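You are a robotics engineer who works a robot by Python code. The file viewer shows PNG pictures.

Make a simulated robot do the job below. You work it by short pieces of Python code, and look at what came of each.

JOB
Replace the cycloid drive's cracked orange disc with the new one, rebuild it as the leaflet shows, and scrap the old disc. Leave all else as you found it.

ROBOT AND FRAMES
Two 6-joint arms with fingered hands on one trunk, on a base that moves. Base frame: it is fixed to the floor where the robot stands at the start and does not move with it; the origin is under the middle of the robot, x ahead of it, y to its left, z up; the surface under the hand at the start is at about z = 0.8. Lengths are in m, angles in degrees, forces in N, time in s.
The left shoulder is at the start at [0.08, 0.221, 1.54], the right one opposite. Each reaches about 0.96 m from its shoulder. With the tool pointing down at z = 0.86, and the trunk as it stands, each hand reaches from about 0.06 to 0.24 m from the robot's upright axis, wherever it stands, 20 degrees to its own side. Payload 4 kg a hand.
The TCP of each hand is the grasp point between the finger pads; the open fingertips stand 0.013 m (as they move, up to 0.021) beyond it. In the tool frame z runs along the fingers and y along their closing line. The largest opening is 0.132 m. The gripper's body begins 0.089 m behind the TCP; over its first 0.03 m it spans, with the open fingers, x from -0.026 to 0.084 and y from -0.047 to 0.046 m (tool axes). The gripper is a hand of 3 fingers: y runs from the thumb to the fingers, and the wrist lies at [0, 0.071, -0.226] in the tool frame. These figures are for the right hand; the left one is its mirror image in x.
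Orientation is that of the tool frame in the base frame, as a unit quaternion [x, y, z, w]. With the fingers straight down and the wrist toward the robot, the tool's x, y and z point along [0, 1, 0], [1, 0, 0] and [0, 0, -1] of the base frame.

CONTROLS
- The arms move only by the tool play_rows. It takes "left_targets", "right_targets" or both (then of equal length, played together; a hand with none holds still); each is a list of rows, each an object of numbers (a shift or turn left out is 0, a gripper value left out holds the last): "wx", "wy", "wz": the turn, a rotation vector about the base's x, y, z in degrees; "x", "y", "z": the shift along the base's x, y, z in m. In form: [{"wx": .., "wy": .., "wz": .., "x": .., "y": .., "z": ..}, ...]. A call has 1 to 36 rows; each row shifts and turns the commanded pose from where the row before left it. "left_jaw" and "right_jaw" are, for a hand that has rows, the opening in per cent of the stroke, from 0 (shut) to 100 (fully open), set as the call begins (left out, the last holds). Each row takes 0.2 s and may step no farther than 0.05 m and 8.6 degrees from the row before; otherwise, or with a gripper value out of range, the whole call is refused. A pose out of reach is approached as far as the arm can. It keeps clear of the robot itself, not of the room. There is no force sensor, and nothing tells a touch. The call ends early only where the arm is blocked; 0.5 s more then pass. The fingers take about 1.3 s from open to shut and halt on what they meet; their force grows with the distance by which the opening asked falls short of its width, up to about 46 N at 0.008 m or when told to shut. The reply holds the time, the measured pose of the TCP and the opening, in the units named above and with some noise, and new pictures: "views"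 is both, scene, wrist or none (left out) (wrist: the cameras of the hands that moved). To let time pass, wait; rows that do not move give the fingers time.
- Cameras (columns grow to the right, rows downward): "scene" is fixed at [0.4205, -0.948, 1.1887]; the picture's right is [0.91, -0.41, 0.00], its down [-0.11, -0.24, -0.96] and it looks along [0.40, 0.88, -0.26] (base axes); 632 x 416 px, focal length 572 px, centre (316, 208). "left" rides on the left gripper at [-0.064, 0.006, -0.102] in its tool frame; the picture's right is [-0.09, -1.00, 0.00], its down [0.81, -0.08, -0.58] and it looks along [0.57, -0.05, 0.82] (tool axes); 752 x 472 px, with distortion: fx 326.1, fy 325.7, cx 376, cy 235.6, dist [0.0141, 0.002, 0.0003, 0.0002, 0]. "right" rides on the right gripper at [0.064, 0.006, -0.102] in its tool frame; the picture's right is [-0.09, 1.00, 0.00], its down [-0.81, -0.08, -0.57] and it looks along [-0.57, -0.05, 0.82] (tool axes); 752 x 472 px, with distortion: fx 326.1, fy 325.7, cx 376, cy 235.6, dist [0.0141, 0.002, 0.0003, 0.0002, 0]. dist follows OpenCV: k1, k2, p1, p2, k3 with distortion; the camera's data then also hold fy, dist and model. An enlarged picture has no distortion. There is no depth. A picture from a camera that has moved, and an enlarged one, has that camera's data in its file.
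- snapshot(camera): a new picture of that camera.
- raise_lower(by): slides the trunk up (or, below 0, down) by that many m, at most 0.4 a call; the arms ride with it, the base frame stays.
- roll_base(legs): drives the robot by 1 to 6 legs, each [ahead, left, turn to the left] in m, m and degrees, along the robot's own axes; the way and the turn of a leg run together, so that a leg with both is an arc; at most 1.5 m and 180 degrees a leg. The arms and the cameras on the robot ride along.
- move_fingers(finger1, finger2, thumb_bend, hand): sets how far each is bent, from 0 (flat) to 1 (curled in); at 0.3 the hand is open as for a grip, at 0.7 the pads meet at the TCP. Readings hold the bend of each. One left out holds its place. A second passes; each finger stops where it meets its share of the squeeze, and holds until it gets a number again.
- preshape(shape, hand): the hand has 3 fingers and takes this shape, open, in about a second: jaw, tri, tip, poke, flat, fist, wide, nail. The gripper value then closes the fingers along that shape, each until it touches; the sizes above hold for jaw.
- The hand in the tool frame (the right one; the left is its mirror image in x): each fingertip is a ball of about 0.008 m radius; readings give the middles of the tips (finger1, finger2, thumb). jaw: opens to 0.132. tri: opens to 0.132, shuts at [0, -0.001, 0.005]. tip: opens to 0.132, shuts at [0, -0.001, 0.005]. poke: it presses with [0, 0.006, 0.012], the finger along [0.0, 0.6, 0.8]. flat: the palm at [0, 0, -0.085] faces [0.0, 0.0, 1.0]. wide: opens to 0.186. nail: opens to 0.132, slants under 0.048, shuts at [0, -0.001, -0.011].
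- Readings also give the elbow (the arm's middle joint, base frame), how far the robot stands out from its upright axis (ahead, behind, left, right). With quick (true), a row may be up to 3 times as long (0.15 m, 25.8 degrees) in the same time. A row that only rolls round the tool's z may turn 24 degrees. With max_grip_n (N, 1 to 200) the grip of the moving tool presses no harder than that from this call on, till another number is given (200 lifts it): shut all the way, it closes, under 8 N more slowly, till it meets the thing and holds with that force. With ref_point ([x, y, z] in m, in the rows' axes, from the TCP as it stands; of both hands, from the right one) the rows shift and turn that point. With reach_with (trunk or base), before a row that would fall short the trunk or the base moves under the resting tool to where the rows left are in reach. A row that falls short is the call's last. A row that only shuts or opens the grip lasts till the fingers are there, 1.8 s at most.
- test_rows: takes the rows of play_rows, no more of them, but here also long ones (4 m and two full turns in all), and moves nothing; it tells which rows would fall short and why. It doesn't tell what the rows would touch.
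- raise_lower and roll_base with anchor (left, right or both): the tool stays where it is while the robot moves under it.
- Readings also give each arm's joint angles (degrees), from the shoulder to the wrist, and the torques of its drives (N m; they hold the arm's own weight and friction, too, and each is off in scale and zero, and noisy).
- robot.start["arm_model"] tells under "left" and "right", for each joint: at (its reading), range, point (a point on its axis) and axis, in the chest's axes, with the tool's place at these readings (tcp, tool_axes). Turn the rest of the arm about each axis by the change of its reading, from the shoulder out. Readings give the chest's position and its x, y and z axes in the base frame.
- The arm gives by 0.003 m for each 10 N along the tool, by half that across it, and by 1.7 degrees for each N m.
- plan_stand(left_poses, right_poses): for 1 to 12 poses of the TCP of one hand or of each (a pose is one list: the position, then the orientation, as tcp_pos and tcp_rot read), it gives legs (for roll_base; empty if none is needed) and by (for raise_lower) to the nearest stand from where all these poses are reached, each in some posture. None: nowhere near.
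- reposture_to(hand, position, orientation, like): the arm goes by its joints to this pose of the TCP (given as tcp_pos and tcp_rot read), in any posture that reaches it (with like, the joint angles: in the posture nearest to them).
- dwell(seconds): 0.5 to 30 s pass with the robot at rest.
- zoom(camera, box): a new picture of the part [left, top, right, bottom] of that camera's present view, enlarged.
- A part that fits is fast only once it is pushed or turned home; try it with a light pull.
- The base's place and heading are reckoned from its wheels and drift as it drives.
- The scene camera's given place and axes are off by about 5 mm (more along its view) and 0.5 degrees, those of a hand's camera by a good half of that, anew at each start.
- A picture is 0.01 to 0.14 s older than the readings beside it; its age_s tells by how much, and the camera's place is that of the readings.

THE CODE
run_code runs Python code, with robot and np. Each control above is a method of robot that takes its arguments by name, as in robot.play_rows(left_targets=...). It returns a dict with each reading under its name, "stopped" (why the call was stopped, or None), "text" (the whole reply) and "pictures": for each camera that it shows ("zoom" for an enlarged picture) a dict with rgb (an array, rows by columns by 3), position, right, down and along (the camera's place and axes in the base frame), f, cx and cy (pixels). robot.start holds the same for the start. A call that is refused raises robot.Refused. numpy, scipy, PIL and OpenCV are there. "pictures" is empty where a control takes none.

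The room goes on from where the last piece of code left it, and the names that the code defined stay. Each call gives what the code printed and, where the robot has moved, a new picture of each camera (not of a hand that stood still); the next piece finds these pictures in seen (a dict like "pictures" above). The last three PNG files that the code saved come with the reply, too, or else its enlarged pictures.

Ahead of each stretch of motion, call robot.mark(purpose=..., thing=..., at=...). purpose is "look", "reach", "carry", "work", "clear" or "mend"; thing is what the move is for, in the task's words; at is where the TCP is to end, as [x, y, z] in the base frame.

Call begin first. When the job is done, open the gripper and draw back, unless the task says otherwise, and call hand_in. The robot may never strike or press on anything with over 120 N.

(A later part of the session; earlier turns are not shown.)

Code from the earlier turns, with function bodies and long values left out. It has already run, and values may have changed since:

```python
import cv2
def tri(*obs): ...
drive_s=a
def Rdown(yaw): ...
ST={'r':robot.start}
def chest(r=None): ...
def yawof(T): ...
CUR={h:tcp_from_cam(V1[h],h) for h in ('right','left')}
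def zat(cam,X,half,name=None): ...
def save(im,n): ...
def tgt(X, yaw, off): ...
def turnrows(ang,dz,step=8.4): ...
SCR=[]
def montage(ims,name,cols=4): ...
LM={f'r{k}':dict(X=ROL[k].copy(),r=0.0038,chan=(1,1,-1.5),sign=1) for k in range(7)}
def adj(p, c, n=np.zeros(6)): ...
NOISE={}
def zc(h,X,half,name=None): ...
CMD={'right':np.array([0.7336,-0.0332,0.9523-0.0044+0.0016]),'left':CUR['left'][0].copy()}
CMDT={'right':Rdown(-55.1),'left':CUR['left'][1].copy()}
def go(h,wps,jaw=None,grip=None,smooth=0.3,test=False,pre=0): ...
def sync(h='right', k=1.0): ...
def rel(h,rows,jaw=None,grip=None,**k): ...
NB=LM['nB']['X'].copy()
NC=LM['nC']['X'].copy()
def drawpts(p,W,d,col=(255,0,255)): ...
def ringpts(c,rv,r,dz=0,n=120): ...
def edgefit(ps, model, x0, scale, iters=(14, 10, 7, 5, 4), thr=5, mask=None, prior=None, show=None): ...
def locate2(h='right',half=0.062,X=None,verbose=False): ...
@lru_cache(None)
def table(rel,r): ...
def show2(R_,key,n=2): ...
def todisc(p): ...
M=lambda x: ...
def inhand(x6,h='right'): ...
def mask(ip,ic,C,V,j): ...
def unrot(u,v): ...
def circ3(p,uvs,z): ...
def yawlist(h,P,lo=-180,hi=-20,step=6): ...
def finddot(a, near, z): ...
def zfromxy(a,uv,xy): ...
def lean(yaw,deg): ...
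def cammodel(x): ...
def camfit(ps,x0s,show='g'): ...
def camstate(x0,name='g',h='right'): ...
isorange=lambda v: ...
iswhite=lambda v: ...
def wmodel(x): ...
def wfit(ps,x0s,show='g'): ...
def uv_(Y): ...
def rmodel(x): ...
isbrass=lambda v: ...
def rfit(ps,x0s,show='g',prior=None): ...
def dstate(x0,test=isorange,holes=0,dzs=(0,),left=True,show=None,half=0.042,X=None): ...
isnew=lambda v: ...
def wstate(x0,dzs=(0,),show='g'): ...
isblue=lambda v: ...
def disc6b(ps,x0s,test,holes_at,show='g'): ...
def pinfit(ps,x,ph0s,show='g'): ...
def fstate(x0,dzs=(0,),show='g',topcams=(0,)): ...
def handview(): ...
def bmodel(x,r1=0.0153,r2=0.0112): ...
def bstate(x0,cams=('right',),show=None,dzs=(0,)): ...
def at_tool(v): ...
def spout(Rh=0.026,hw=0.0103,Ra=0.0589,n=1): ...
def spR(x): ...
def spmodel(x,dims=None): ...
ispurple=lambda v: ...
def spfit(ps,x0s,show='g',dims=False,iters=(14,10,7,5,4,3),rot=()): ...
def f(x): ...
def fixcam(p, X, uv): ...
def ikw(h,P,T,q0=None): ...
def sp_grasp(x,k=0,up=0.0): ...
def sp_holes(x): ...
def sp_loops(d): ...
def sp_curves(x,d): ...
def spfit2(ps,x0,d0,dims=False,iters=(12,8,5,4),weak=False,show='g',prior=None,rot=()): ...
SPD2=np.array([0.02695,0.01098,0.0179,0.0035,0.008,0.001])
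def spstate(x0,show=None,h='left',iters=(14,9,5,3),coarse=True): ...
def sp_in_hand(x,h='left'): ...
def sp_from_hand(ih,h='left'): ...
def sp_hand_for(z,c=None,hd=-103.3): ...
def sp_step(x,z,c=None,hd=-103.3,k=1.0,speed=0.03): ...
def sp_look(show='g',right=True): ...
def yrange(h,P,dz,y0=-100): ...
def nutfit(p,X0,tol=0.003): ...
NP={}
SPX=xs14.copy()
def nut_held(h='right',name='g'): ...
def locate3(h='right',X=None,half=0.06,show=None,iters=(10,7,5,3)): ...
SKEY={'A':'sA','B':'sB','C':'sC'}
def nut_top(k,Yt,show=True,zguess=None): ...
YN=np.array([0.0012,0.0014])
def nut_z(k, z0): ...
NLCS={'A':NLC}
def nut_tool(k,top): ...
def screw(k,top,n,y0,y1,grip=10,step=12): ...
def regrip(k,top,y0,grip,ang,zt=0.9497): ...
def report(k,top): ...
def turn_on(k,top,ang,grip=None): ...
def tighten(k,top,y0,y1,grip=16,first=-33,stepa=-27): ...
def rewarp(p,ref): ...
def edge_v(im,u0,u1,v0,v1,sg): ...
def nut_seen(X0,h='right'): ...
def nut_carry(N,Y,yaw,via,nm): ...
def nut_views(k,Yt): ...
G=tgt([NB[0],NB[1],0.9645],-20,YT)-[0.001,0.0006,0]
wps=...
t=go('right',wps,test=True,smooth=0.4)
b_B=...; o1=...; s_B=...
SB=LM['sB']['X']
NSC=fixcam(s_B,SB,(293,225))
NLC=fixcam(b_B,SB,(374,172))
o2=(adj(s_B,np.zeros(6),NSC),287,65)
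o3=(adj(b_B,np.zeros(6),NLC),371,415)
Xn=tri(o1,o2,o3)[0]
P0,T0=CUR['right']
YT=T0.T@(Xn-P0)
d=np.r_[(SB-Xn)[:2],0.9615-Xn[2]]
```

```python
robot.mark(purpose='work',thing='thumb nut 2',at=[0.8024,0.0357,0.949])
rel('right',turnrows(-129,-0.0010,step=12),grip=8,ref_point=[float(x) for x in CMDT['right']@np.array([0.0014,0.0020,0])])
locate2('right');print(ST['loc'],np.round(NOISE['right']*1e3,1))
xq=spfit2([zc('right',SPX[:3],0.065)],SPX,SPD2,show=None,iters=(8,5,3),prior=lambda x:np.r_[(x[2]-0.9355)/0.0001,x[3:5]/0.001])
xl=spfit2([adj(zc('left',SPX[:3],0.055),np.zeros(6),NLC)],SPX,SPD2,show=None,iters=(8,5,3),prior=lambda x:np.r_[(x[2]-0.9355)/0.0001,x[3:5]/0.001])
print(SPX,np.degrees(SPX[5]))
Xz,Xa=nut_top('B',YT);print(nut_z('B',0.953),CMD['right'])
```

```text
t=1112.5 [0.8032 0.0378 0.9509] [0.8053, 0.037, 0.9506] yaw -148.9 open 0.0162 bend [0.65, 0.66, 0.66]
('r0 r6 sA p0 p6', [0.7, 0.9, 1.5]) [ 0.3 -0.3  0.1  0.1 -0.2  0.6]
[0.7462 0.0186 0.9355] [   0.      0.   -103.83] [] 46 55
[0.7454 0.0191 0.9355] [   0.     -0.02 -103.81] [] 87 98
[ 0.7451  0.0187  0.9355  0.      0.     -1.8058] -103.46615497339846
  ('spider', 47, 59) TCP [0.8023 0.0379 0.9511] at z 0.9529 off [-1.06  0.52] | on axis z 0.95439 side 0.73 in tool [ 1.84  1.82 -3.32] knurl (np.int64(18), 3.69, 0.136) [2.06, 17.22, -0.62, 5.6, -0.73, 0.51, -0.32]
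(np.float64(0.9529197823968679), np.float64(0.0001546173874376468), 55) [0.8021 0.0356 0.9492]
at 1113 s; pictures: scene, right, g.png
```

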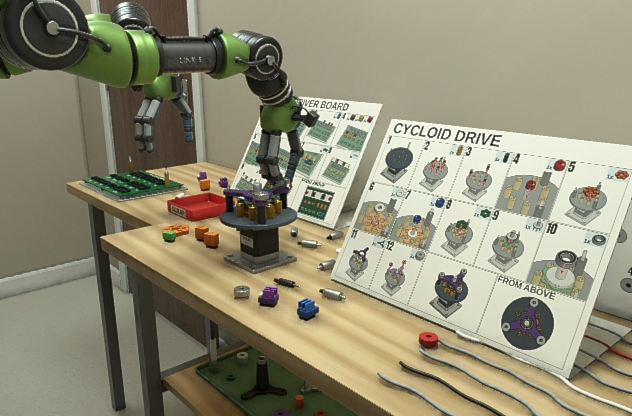

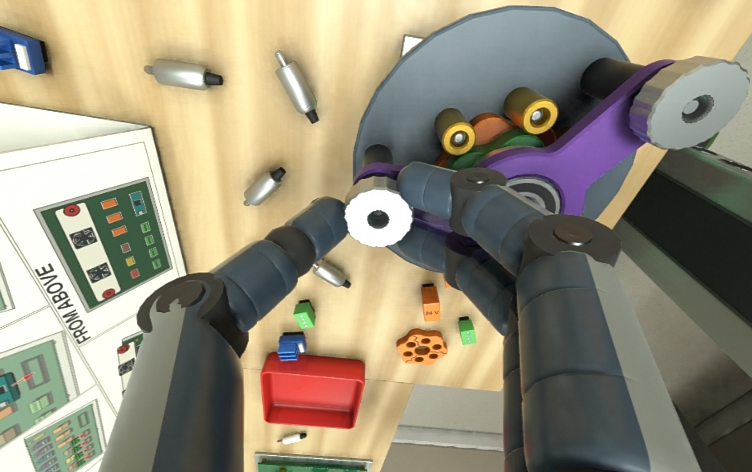

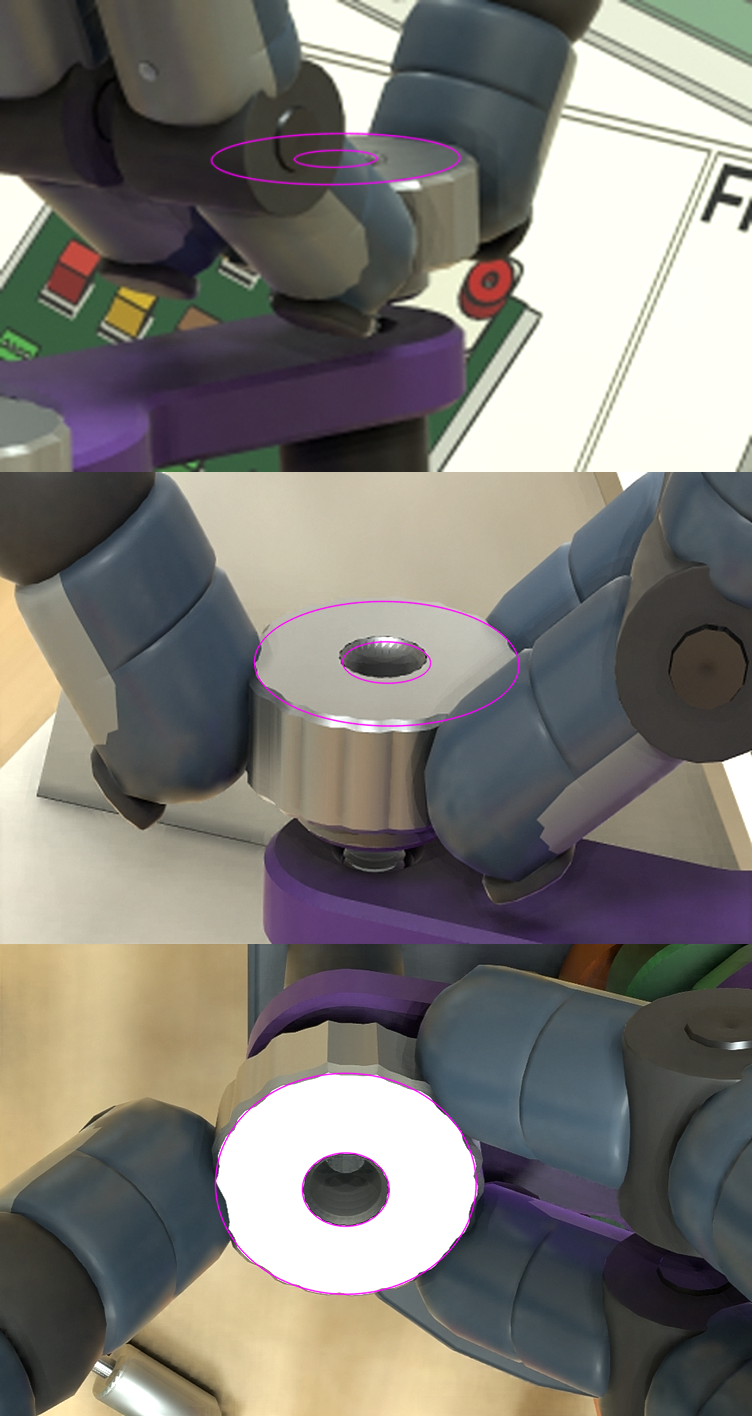

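```python
SPX=np.r_[0.7458,0.0187,0.9355,0,0,np.radians(-103.8)]
ref=[float(x) for x in CMDT['right']@np.array([0.0005,0.0012,0])]
for y0 in (-10,-14,-18):
    t=robot.test_rows(right_targets=turnrows(y0-yawof(CMDT['right']),0.0015,step=17))['text'];print(y0,t.split('\n')[0])
    if 'short' not in t: break
c,C=chest();print(c,ikw('right',np.r_[0.801,0.034,0.9515],Rdown(y0),[-3,37,0,42,23,-110,37]))
Y0B=y0-3
SCR.clear()
top,z=screw('B',0.9531,3,Y0B,-150)
montage(SCR,'g',cols=3)
```

```text
-10 every row is in reach
[0.1779 0.0582 1.5705] (array([  -4.3408,   44.7154,    0.    ,   24.8041,   17.0612, -105.9723,   25.2809]), np.float64(2.625816690379343e-13))
  t=1116.7 [0.8024 0.0358 0.949 ] [0.8017, 0.0344, 0.9503] yaw -13.1 open 0.0322 bend [0.6, 0.6, 0.61]
  t=1120.3 [0.803  0.0379 0.9514] [0.804, 0.0382, 0.9511] yaw -150.2 open 0.0156 bend [0.65, 0.66, 0.66]
stroke 0 corr [-0.7 -0.5  1.5] thread 0.95273 left cam 0.95256 (53) own 0.95282/0.95313 knurl 3.51 19.68 lag -6.8 in tool [ 1.1  1.7 -1.1] j7 torque 0.01
  t=1124.1 [0.8003 0.0363 0.9521] [0.801, 0.0343, 0.9523] yaw -13.2 open 0.0343 bend [0.6, 0.6, 0.6]
  t=1127.7 [0.8025 0.0376 0.9511] [0.8023, 0.0361, 0.9519] yaw -150.4 open 0.0182 bend [0.65, 0.67, 0.64]
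stroke 1 corr [ 0.7 -0.8 -0.4] thread 0.95236 left cam 0.95278 (12) own 0.95258/0.95244 knurl 0.68 12.76 lag 9.1 in tool [ 2.2  1.2 -1. ] j7 torque -0.67
  t=1131.6 [0.8022 0.0347 0.9521] [0.8013, 0.0336, 0.9518] yaw -13.0 open 0.0346 bend [0.6, 0.59, 0.59]
  t=1135.8 [0.8021 0.0375 0.9499] [0.8041, 0.0356, 0.952] yaw -150.1 open 0.0184 bend [0.66, 0.66, 0.64]
stroke 2 corr [-0.2 -0.2 -0.4] thread 0.95198 left cam 0.95166 (11) own 0.95239/0.95205 knurl 13.85 2.76 lag 5.9 in tool [ 0.8  0.5 -1.2] j7 torque -0.2
at 1136 s; pictures: scene, g.png
```

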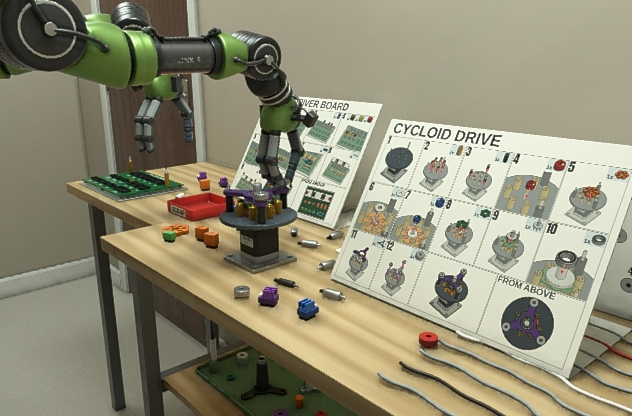

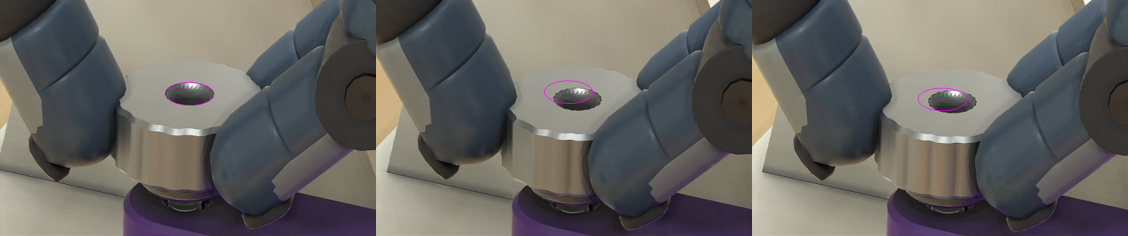

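```python
def nut_z(k,z0):
    S=LM[SKEY[k]]['X'];NOISE['left']=np.zeros(6);locate3('left',half=0.055,iters=(14,10,7,5,3))
    b_=zc('left',np.r_[S[:2],0.950],0.02)
    hd=b_['position'][:2]-S[:2];hd/=np.linalg.norm(hd);lat=np.array([-hd[1],hd[0]])
    best=None
    for dz in (-0.0008,0,0.0008):
      for dl in (-0.0006,0.0006):
        x,n,N=edgefit([b_],lambda x:[ringpts(np.r_[S[:2]+lat*x[1],x[0]],[0,0],0.00406,n=60)],[z0+dz,dl],[.001,.001],iters=(7,5,3,2.5),thr=2.5)
        if best is None or n>best[1]: best=(x,n,N)
    im=b_['rgb'].copy();drawpts(b_,ringpts(np.r_[S[:2]+lat*best[0][1],best[0][0]],[0,0],0.00406),im)
    SCR.append(np.ascontiguousarray(np.rot90(cv2.resize(im,(376,236),interpolation=cv2.INTER_AREA),2)))
    return best[0][0],best[0][1],best[1]
SCR.clear();print(nut_z('B',top))
top,z=screw('B',top,4,Y0B,-150)
```

```text
(np.float64(0.9520199018494471), np.float64(3.9013783229189005e-05), 55)
  t=1139.7 [0.8009 0.0344 0.9509] [0.8032, 0.0334, 0.9515] yaw -13.1 open 0.034 bend [0.6, 0.6, 0.6]
  t=1143.7 [0.8036 0.0368 0.9505] [0.8042, 0.0352, 0.9504] yaw -150.2 open 0.0179 bend [0.65, 0.66, 0.64]
stroke 0 corr [ 0.2  0.5 -0.7] thread 0.95161 left cam 0.95164 (57) own 0.95175/0.95182 knurl 2.77 6.98 lag 1.2 in tool [ 0.7  1.1 -1.3] j7 torque -0.22
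  t=1147.7 [0.8011 0.0345 0.9495] [0.8012, 0.0336, 0.951] yaw -13.5 open 0.0348 bend [0.6, 0.6, 0.59]
  t=1152.0 [0.8041 0.0353 0.9498] [0.8026, 0.035, 0.9511] yaw -150.5 open 0.0185 bend [0.66, 0.66, 0.64]
stroke 1 corr [0.8 0.4 0.1] thread 0.95124 left cam 0.95124 (54) own 0.95128/0.95142 knurl 6.62 14.92 lag 5.3 in tool [ 0.   0.9 -1. ] j7 torque -0.37
  t=1155.8 [0.8026 0.0345 0.9509] [0.802, 0.0337, 0.9509] yaw -13.4 open 0.0339 bend [0.6, 0.6, 0.59]
  t=1160.3 [0.8028 0.0363 0.9488] [0.8042, 0.0356, 0.9502] yaw -150.5 open 0.0206 bend [0.65, 0.66, 0.63]
stroke 2 corr [-0.6 -0.2 -0.6] thread 0.95087 left cam 0.95085 (56) own 0.95126/0.95131 knurl 15.06 8.63 lag -9.4 in tool [ 0.6  1.1 -0.9] j7 torque -0.33
  t=1164.1 [0.8014 0.0335 0.9491] [0.8021, 0.035, 0.9496] yaw -13.5 open 0.0351 bend [0.6, 0.6, 0.59]
  t=1168.4 [0.8025 0.0353 0.9485] [0.803, 0.037, 0.9497] yaw -150.6 open 0.0191 bend [0.66, 0.66, 0.63]
stroke 3 corr [0.  0.2 0.4] thread 0.95049 left cam 0.95052 (54) own 0.95077/0.95069 knurl 18.16 4.2 lag 3.0 in tool [ 0.3  0.7 -1. ] j7 torque -0.12
at 1168 s; pictures: scene, 3817_zoom.png, 3819_zoom.png, 3821_zoom.png
```

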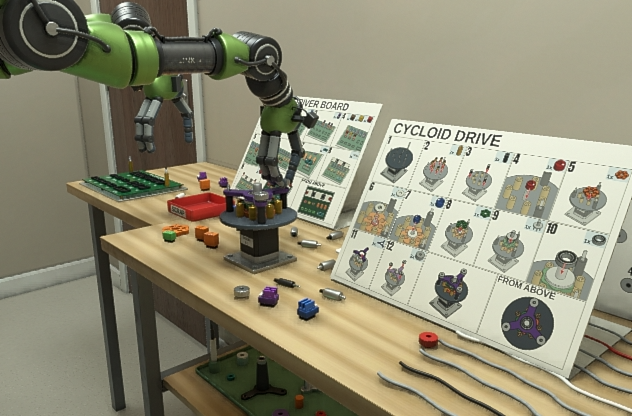

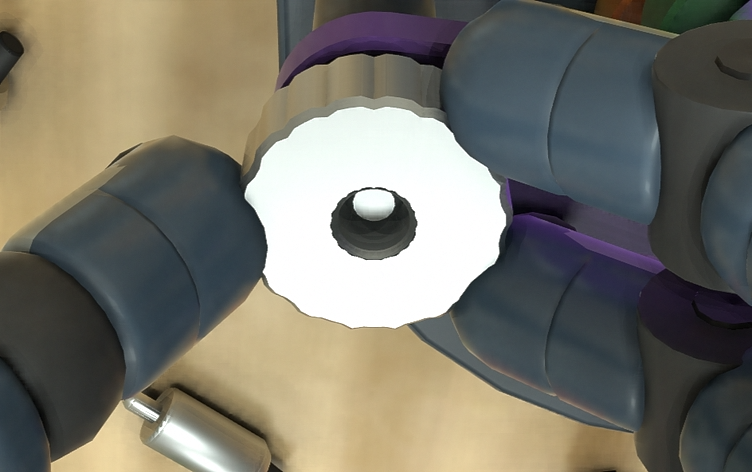

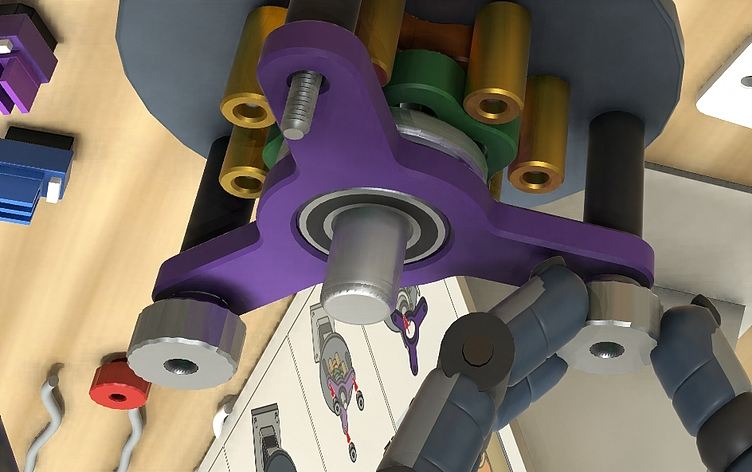

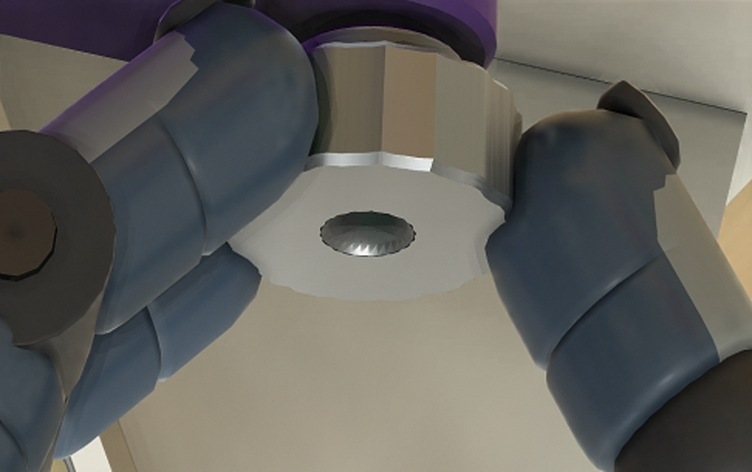

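```python
if z is not None: top,z=screw('B',top,3,Y0B,-150)
montage(SCR,'g',cols=4)
s_=zat('scene',np.r_[NB[:2],0.942],0.018);save(np.hstack([rewarp(drive_s,s_),s_['rgb']]),'s1')
```

```text
t=1172.2 [0.8023 0.035  0.9504] [0.8035, 0.0353, 0.9505] yaw -13.4 open 0.0349 bend [0.6, 0.6, 0.59]
  t=1176.4 [0.8026 0.037  0.9493] [0.8031, 0.0359, 0.9501] yaw -150.7 open 0.0188 bend [0.65, 0.67, 0.63]
stroke 0 corr [-0.3 -0.8 -0.5] thread 0.95012 left cam 0.95009 (56) own 0.95049/0.95019 knurl 4.45 6.83 lag -0.6 in tool [ 1.2  0.9 -0.6] j7 torque -0.47
  t=1180.3 [0.8    0.0354 0.9499] [0.801, 0.0337, 0.9498] yaw -13.4 open 0.0345 bend [0.6, 0.6, 0.59]
  t=1184.5 [0.8034 0.0359 0.9492] [0.8039, 0.0358, 0.949] yaw -150.8 open 0.0189 bend [0.66, 0.66, 0.63]
stroke 1 corr [ 0.1  0.1 -0.1] thread 0.94975 left cam 0.94970 (54) own 0.95002/0.94989 knurl 7.52 2.63 lag -7.9 in tool [ 0.7  0.6 -0.4] j7 torque -0.39
  t=1188.4 [0.8022 0.0351 0.9479] [0.8014, 0.0333, 0.9493] yaw -13.5 open 0.0334 bend [0.6, 0.6, 0.6]
  t=1192.5 [0.8021 0.0374 0.9491] [0.8028, 0.0354, 0.9508] yaw -150.8 open 0.0169 bend [0.65, 0.66, 0.64]
stroke 2 corr [-0.1  0.3  0.5] thread 0.94938 left cam 0.94941 (56) own 0.94963/0.94950 knurl 14.34 19.2 lag 1.9 in tool [1.2 1.1 0.3] j7 torque -0.41
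at 1193 s; pictures: scene, g.png, s1.png
```

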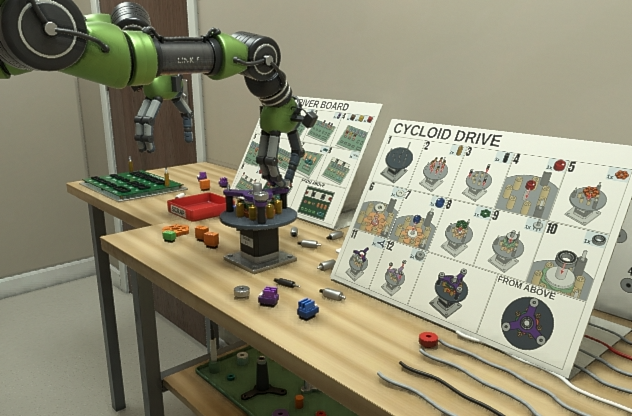

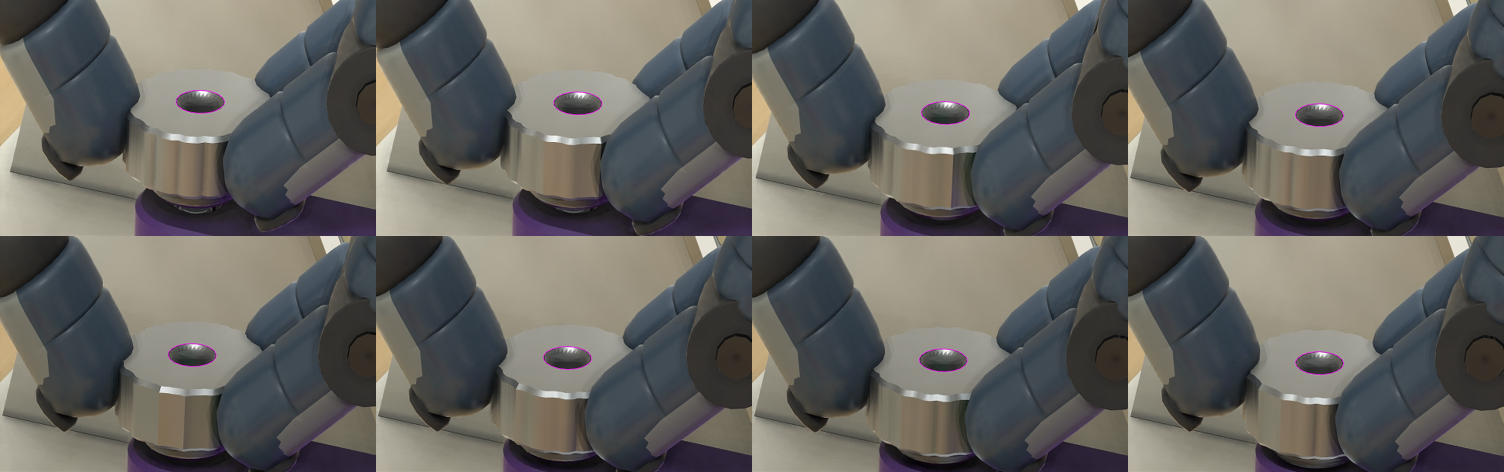

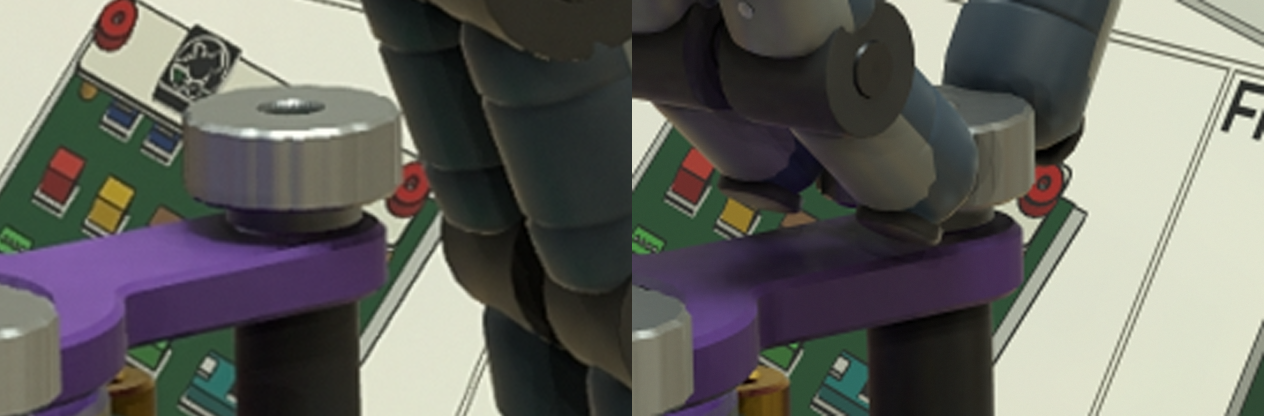

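```python
def tighten(k,top,y0,y1,grip=18,first=-65,stepa=-24):
    k0=regrip(k,top,y0,grip,first,zt=0.9493)
    while yawof(CMDT['right'])+stepa>=y1-0.5:
        k1=turn_on(k,top,stepa);lag=(k1-(k0+stepa)+3)%20-3;print('   lag',round(lag,1));k0=k1
        if lag>6.0: print('slipping');return True
    return False
done=tighten('B',0.9493,Y0B,-150)
SCR.clear();print(nut_z('B',0.949))
s_=zat('scene',np.r_[NB[:2],0.942],0.018);save(np.hstack([rewarp(drive_s,s_),s_['rgb']]),'s1')
```

```text
t=1196.4 [0.8015 0.0345 0.9495] [0.8018, 0.0343, 0.9507] yaw -13.6 open 0.0346 bend [0.6, 0.6, 0.6]
open: knurl 17.44 z 0.94927 corr [-0.  -0.5 -0.6]
  t=1199.5 [0.8005 0.0366 0.9497] [0.8008, 0.0352, 0.9497] yaw -78.8 open 0.0183 bend [0.65, 0.66, 0.64]
 yaw -78.7 (cmd -78.0) knurl 19.94 z 0.94769 in tool [0.8 1.7 1.7] [2.66, 25.34, -0.35, 6.49, -0.02, 0.48, -0.07] [0.65, 0.66, 0.64]
  t=1200.8 [0.8009 0.037  0.9516] [0.8026, 0.0363, 0.9522] yaw -102.6 open 0.0175 bend [0.65, 0.66, 0.65]
 yaw -102.4 (cmd -102.0) knurl 6.62 z 0.94854 in tool [0.7 1.7 2.9] [2.39, 19.71, -0.34, 5.63, -0.55, 0.48, -0.03] [0.65, 0.66, 0.65]
   lag 10.7
slipping
(np.float64(0.9492349400000132), np.float64(1.9126964841903194e-05), 50)
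at 1201 s; pictures: scene, right, s1.png
```

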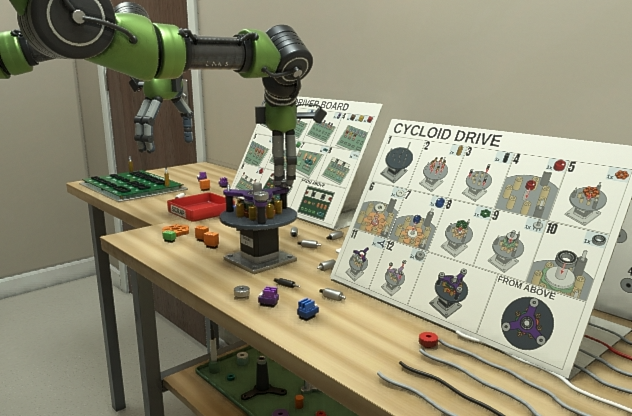

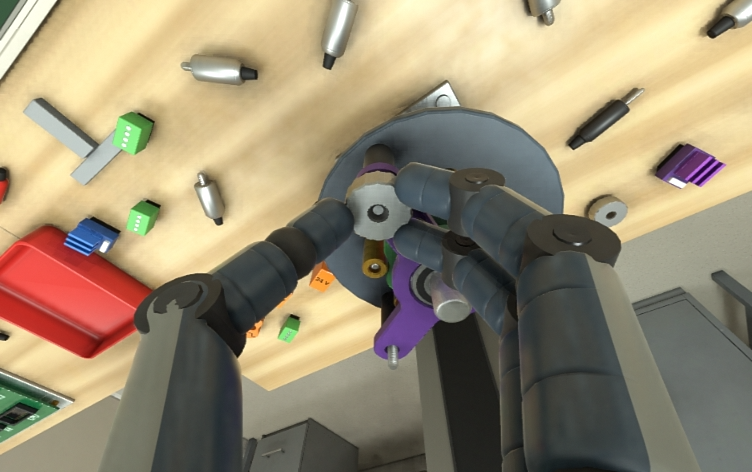

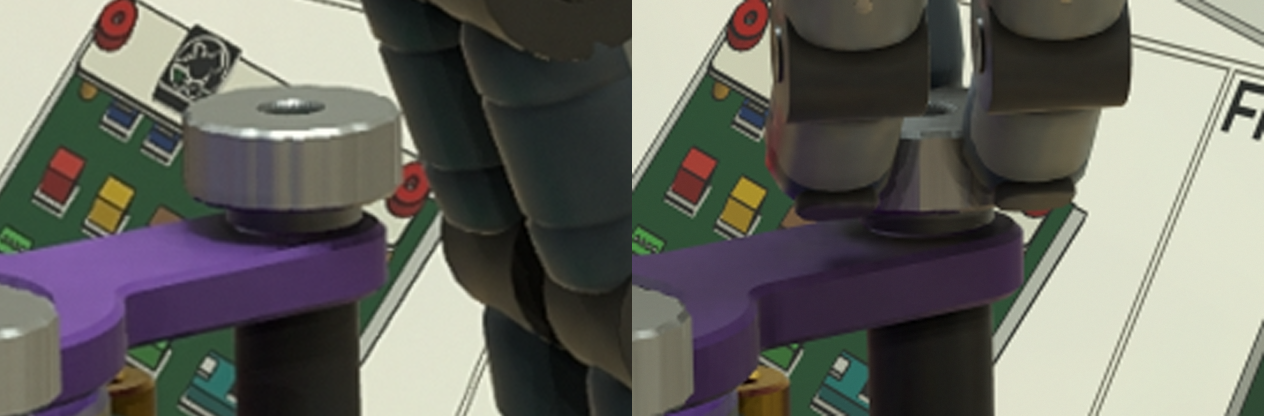

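```python
a_=rewarp(drive_s,s_);b_=s_['rgb']
for nm_,im in (('start',a_),('now',b_)):
    print(nm_,'knurl bottom',edge_v(im,275,320,198,220,-1),'spider lower edge',edge_v(im,280,330,298,322,-1),'spider top edge',edge_v(im,280,330,240,262,-1))
big_=np.hstack([a_[70:270,170:420],b_[70:270,170:420]]);save(cv2.resize(big_,None,fx=2.5,fy=2.5,interpolation=cv2.INTER_CUBIC),'g')
```

```text
start knurl bottom 209.15 spider lower edge 311.03 spider top edge 256.85
now knurl bottom 210.05 spider lower edge 314.34 spider top edge 251.44
at 1201 s; pictures: g.png
```

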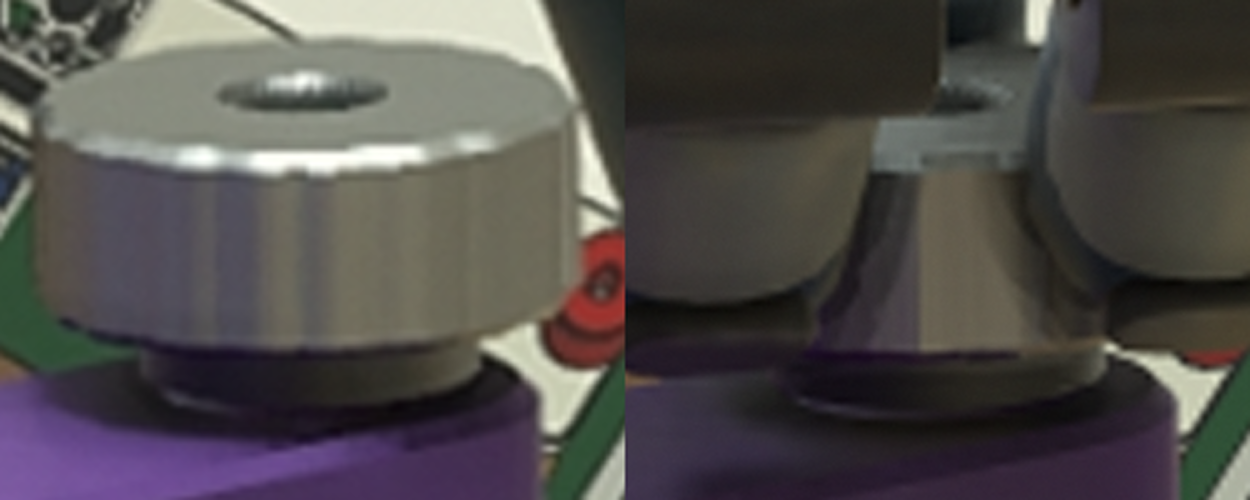

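```python
rel('right',[{},{}],jaw=0.030)
v,k0,za,e=nut_tool('B',0.9493);P0,T0=CUR['right']
d=T0@np.r_[v[:2]-YN,0];d[2]=0.9488-P0[2];print(k0,za,d,CMD['right'],P0)
d=np.clip(d*0.9,-0.003,0.003)
rel('right',[dict(x=d[0],y=d[1],z=d[2]),{}],jaw=0.030)
rel('right',[{}]+turnrows(-14,0,step=10),jaw=0.0,grip=18,ref_point=[float(x) for x in CMDT['right']@np.array([0.0005,0.0012,0])])
k1=report('B',0.9493);print('turned',(k1-k0+17)%20-17)
k2=turn_on('B',0.9493,-14);print('turned',(k2-k1+17)%20-17)
```

```text
t=1202.0 [0.8014 0.0347 0.9497] [0.8039, 0.0343, 0.9494] yaw -102.8 open 0.0318 bend [0.61, 0.61, 0.6]
4.33 0.949476818908799 [-0.0003  0.0019 -0.001 ] [0.8008 0.0346 0.9465] [0.8018 0.0355 0.9498]
  t=1202.6 [0.8009 0.0374 0.9486] [0.8024, 0.0366, 0.9506] yaw -102.7 open 0.0314 bend [0.61, 0.61, 0.6]
  t=1204.4 [0.8023 0.0375 0.9475] [0.8031, 0.0365, 0.9489] yaw -116.3 open 0.018 bend [0.65, 0.66, 0.64]
 yaw -116.3 (cmd -116.0) knurl 2.71 z 0.94919 in tool [ 0.1  1.5 -0.1] [0.78, 19.52, -0.35, 5.76, -0.1, 0.35, 0.08] [0.65, 0.66, 0.64]
turned -1.620000000000001
  t=1205.5 [0.8026 0.0374 0.9488] [0.8031, 0.0366, 0.9489] yaw -130.2 open 0.018 bend [0.66, 0.66, 0.64]
 yaw -130.2 (cmd -130.0) knurl 3.53 z 0.94960 in tool [ 0.8  1.3 -0.6] [-1.09, 18.39, -0.43, 6.04, 0.22, 0.2, 0.43] [0.66, 0.66, 0.64]
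turned 0.8200000000000003
at 1206 s; pictures: scene, right, 3900_zoom.png, 3903_zoom.png, 3905_zoom.png
```

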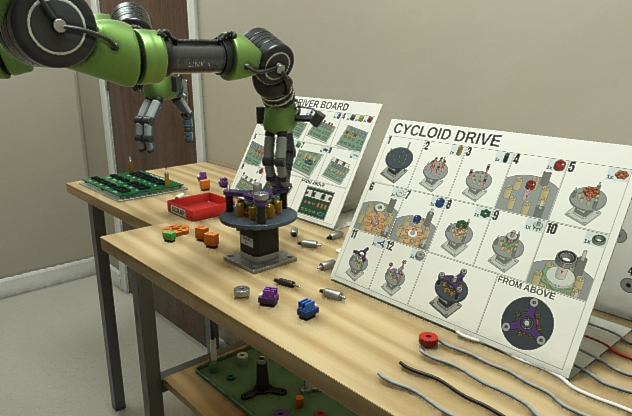

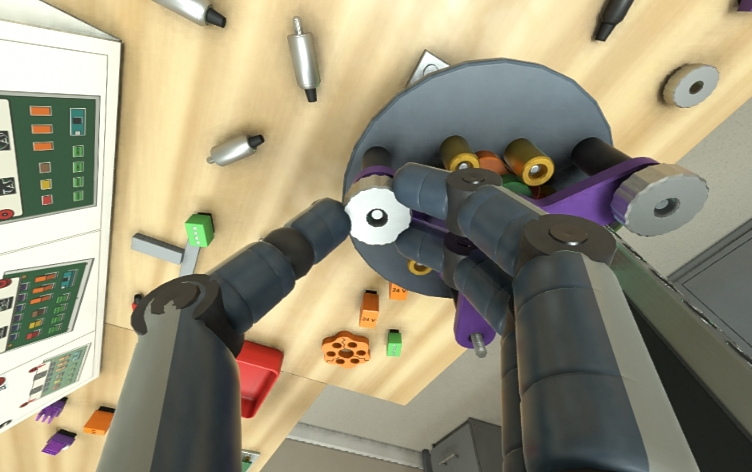

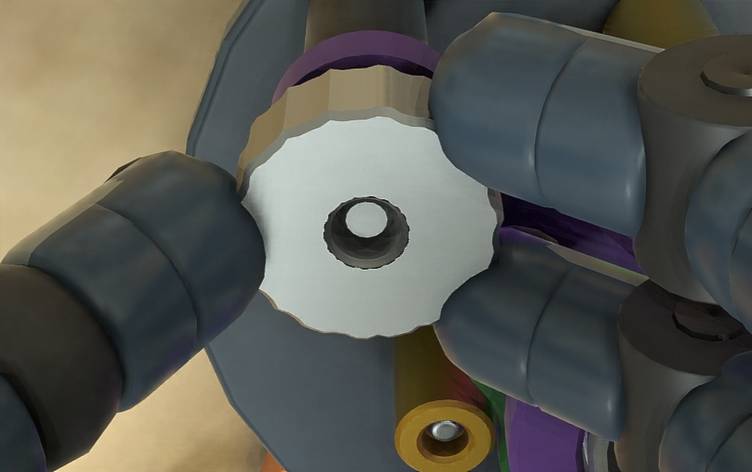

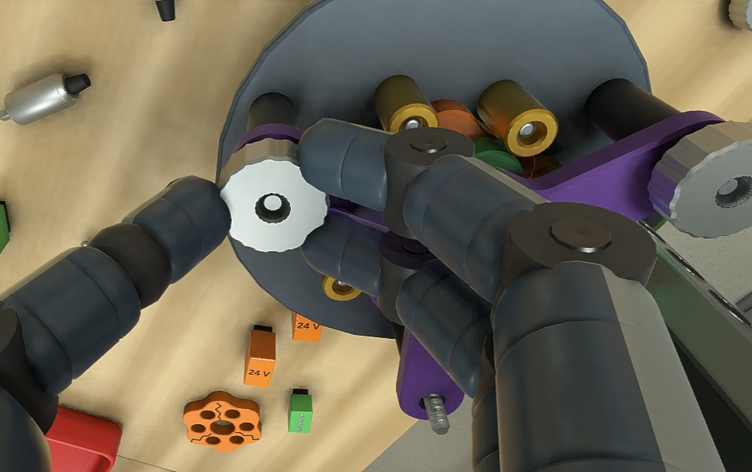

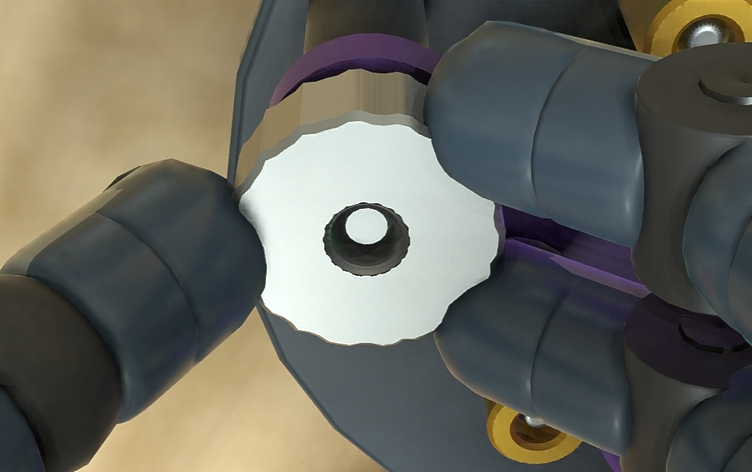

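```python
rel('right',[dict(z=0.002),{}]);report('B',0.9493)
robot.mark(purpose='clear',thing='thumb nut 2',at=[0.803,0.036,0.978])
rel('right',[{},{},dict(z=0.004),dict(z=0.012),dict(z=0.014)],jaw=0.036)
report('B',0.9493)
SCR.clear();print(nut_z('B',0.949),nut_z('A',0.949))
s_=zat('scene',np.r_[NB[:2],0.942],0.018);a_=rewarp(drive_s,s_);print(edge_v(a_,275,320,198,220,-1),edge_v(s_['rgb'],275,320,198,220,-1));save(np.hstack([a_,s_['rgb']]),'s1')
sync('right',0.6)
GC=tgt([NP['C'][0],NP['C'][1],0.8135],-140,[0.0005,0.0012,0])
robot.mark(purpose='reach',thing='thumb nut 3',at=[float(v) for v in GC])
wps=[(np.array([0.70,-0.10,0.985]),-138,0.2),(GC+[0,0,0.10],-140,0.18),(GC+[0,0,0.025],-140,0.10)]
t=go('right',wps,test=True)
if 'short' not in t:
    go('right',wps)
    X,p=nut_seen(np.r_[NP['C'][:2],0.8155]);print(CMD['right'])
```

```text
t=1206.0 [0.8026 0.0375 0.9492] [0.803, 0.0366, 0.9492] yaw -130.2 open 0.0179 bend [0.66, 0.66, 0.64]
 yaw -130.2 (cmd -130.0) knurl 2.81 z 0.94969 in tool [ 0.9  1.3 -0.3] [0.89, 19.95, -0.58, 6.67, 0.14, 0.08, 0.33] [0.66, 0.66, 0.64]
  t=1208.5 [0.8049 0.039  0.982 ] [0.8041, 0.0373, 0.9816] yaw -130.5 open 0.0362 bend [0.59, 0.59, 0.59]
 yaw -130.5 (cmd -130.0) knurl 2.89 z 0.94992 in tool [ 0.8  2.6 31.7] [0.75, 19.92, -0.7, 5.69, -0.02, 0.19, 0.07] [0.59, 0.59, 0.59]
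(np.float64(0.9493146353958278), np.float64(0.00010742956314389991), 56) (np.float64(0.9493898240373119), np.float64(5.045827162854433e-05), 55)
209.15 209.15
12 every row is in reach
  t=1211.9 [ 0.6639 -0.1212  0.8382] [0.664, -0.1209, 0.8402] yaw -140.5 open 0.0362 bend [0.59, 0.59, 0.59]
 nut [ 0.6652 -0.1231  0.8155] 0.995 1.0 in tool [ 2.26  0.27 22.75] tilt [0.1  0.01]
[ 0.6653 -0.1197  0.8385]
at 1212 s; pictures: scene, right, s1.png, g.png
```

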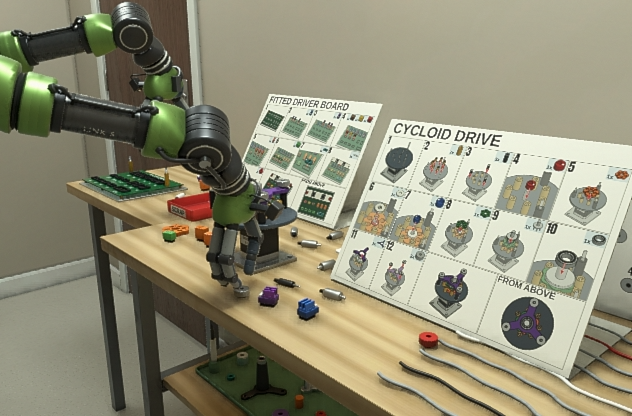

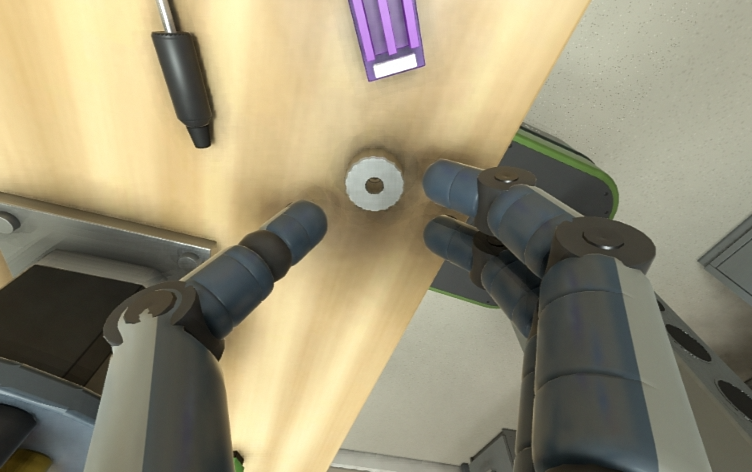

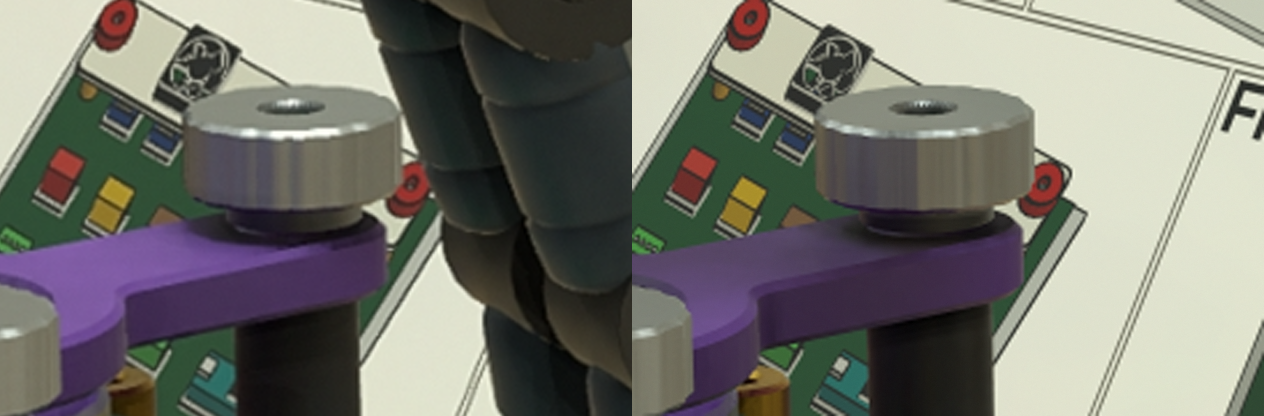

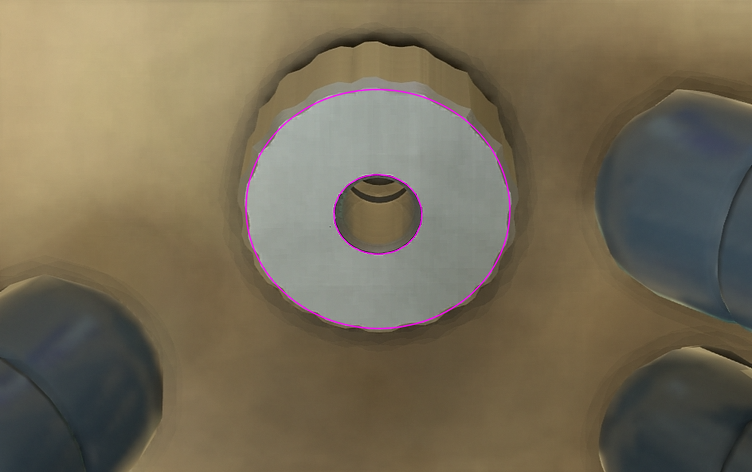

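```python
P0,T0=CUR['right'];d=X-T0@np.array([0.0012,0.0014,-0.002])-P0;d[2]=-0.0255;print(d)
go('right',[(CMD['right']+d,None,0.05)])
X,p=nut_seen(np.r_[NP['C'][:2],0.8155]);print(CMD['right'],ST['r']['right_joint torques'])
v=CUR['right'][1].T@(X-CUR['right'][0])
if np.abs(v[:2]-YN).max()<0.0013 and -0.0035<v[2]<0.0003:
    rel('right',[{},{}],jaw=0.0,grip=6)
    Y=nut_held()
s_=zat('scene',NP['C'],0.03);save(s_['rgb'],'s1')
```

```text
[ 0.0016 -0.0001 -0.0255]
  t=1213.3 [ 0.6674 -0.1196  0.8143] [0.6675, -0.1193, 0.8156] yaw -140.4 open 0.0362 bend [0.59, 0.59, 0.59]
 nut [ 0.6656 -0.1222  0.8155] 1.0 1.0 in tool [ 0.9   3.05 -1.21] tilt [0.06 0.14]
[ 0.6669 -0.1198  0.813 ] [-0.3, 10.21, -0.21, 5.03, 0.13, 0.16, 0.0]
at 1213 s; pictures: scene, right, g.png, s1.png
```

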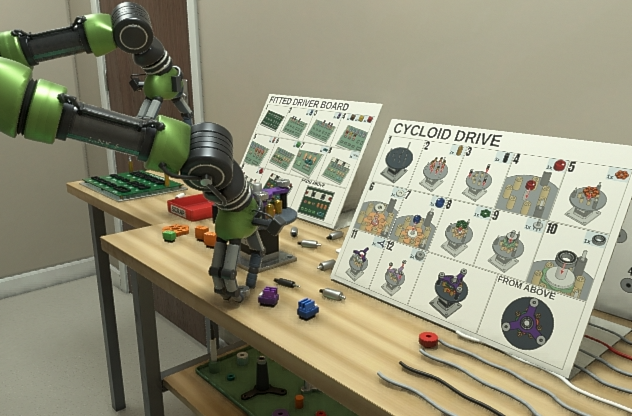

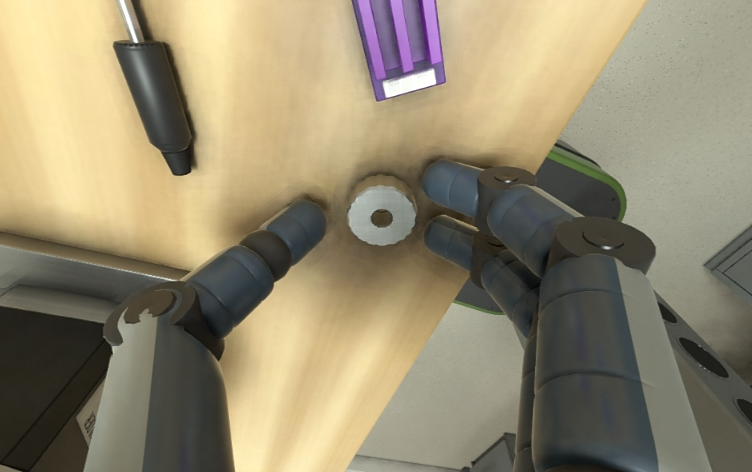

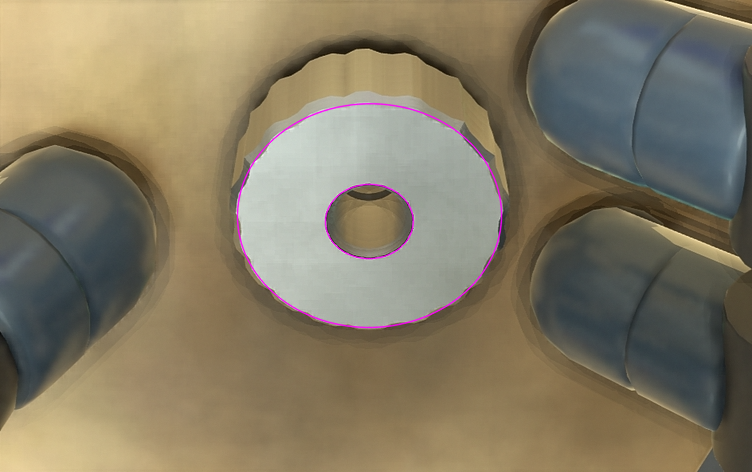

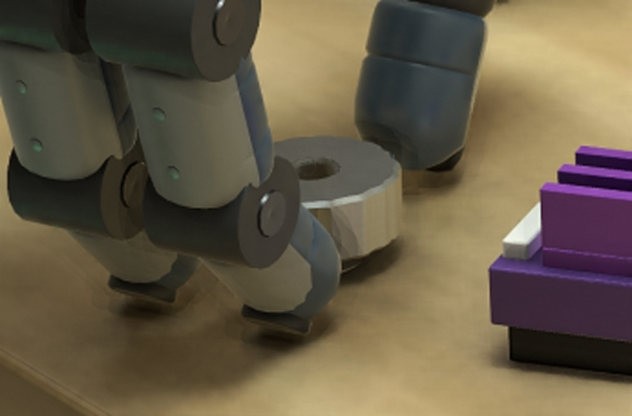

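```python
d=CUR['right'][1]@np.array([0,0.0012,0])
rel('right',[dict(x=d[0],y=d[1]),{}],jaw=0.0,grip=6)
Y=nut_held()
YT=np.array([0.0012,Y[1],Y[2]-0.0021])
G=tgt([NC[0],NC[1],0.9645],-38,YT)-[0.0007,0.0004,0]
wps=[(CMD['right']+[-0.003,0,0.05],None,0.08),(np.array([0.665,-0.09,0.975]),-105,0.16),(G+[-0.005,-0.02,0.007],-50,0.14),(G,-38,0.04)]
t=go('right',wps,test=True,smooth=0.4)
if 'short' not in t and 0.013<ST['r']['right_opening']<0.022:
    robot.mark(purpose='carry',thing='thumb nut 3',at=[float(v) for v in G-[0,0,0.011]])
    go('right',wps,smooth=0.4);print(ST['r']['right_joint angles'])
    NOISE['left']=np.zeros(6);locate3('left',half=0.055,iters=(14,10,7,5,3))
    o1,s_C,b_C=nut_views('C',YT)
```

```text
t=1214.3 [ 0.6658 -0.1204  0.8144] [0.667, -0.1203, 0.8146] yaw -140.4 open 0.0178 bend [0.64, 0.65, 0.64]
 nut in tool (x=0) [ 0.    1.02 -0.44] scale 1.008 1.0 [[0.0122, 0.0184, 0.006], [-0.0117, 0.0161, 0.0051], [0.0001, -0.0197, 0.0041]] [-0.6, 8.68, -0.59, 4.38, 0.09, 0.13, 0.02]
20 every row is in reach
  t=1219.0 [0.702  0.0579 0.9635] [0.7024, 0.058, 0.9633] yaw -38.7 open 0.0189 bend [0.65, 0.65, 0.64]
[-7.2, 16.1, 0.0, 75.4, 35.6, -111.4, 64.9]
('spider', 72, 82) [-0.4  1.3  0.1 -0.2  0.2  1.2]
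nut [0.7035 0.0594 0.9661] off [ 0.71  0.12 19.72] tool [ 1.31  1.33 -2.54]
[[284.0, 234.5], [282.7, 66.2]]
[[387.3, 148.4], [339.7, 377.1]]
at 1219 s; pictures: scene, right, g1.png, s1.png, l1.png
```

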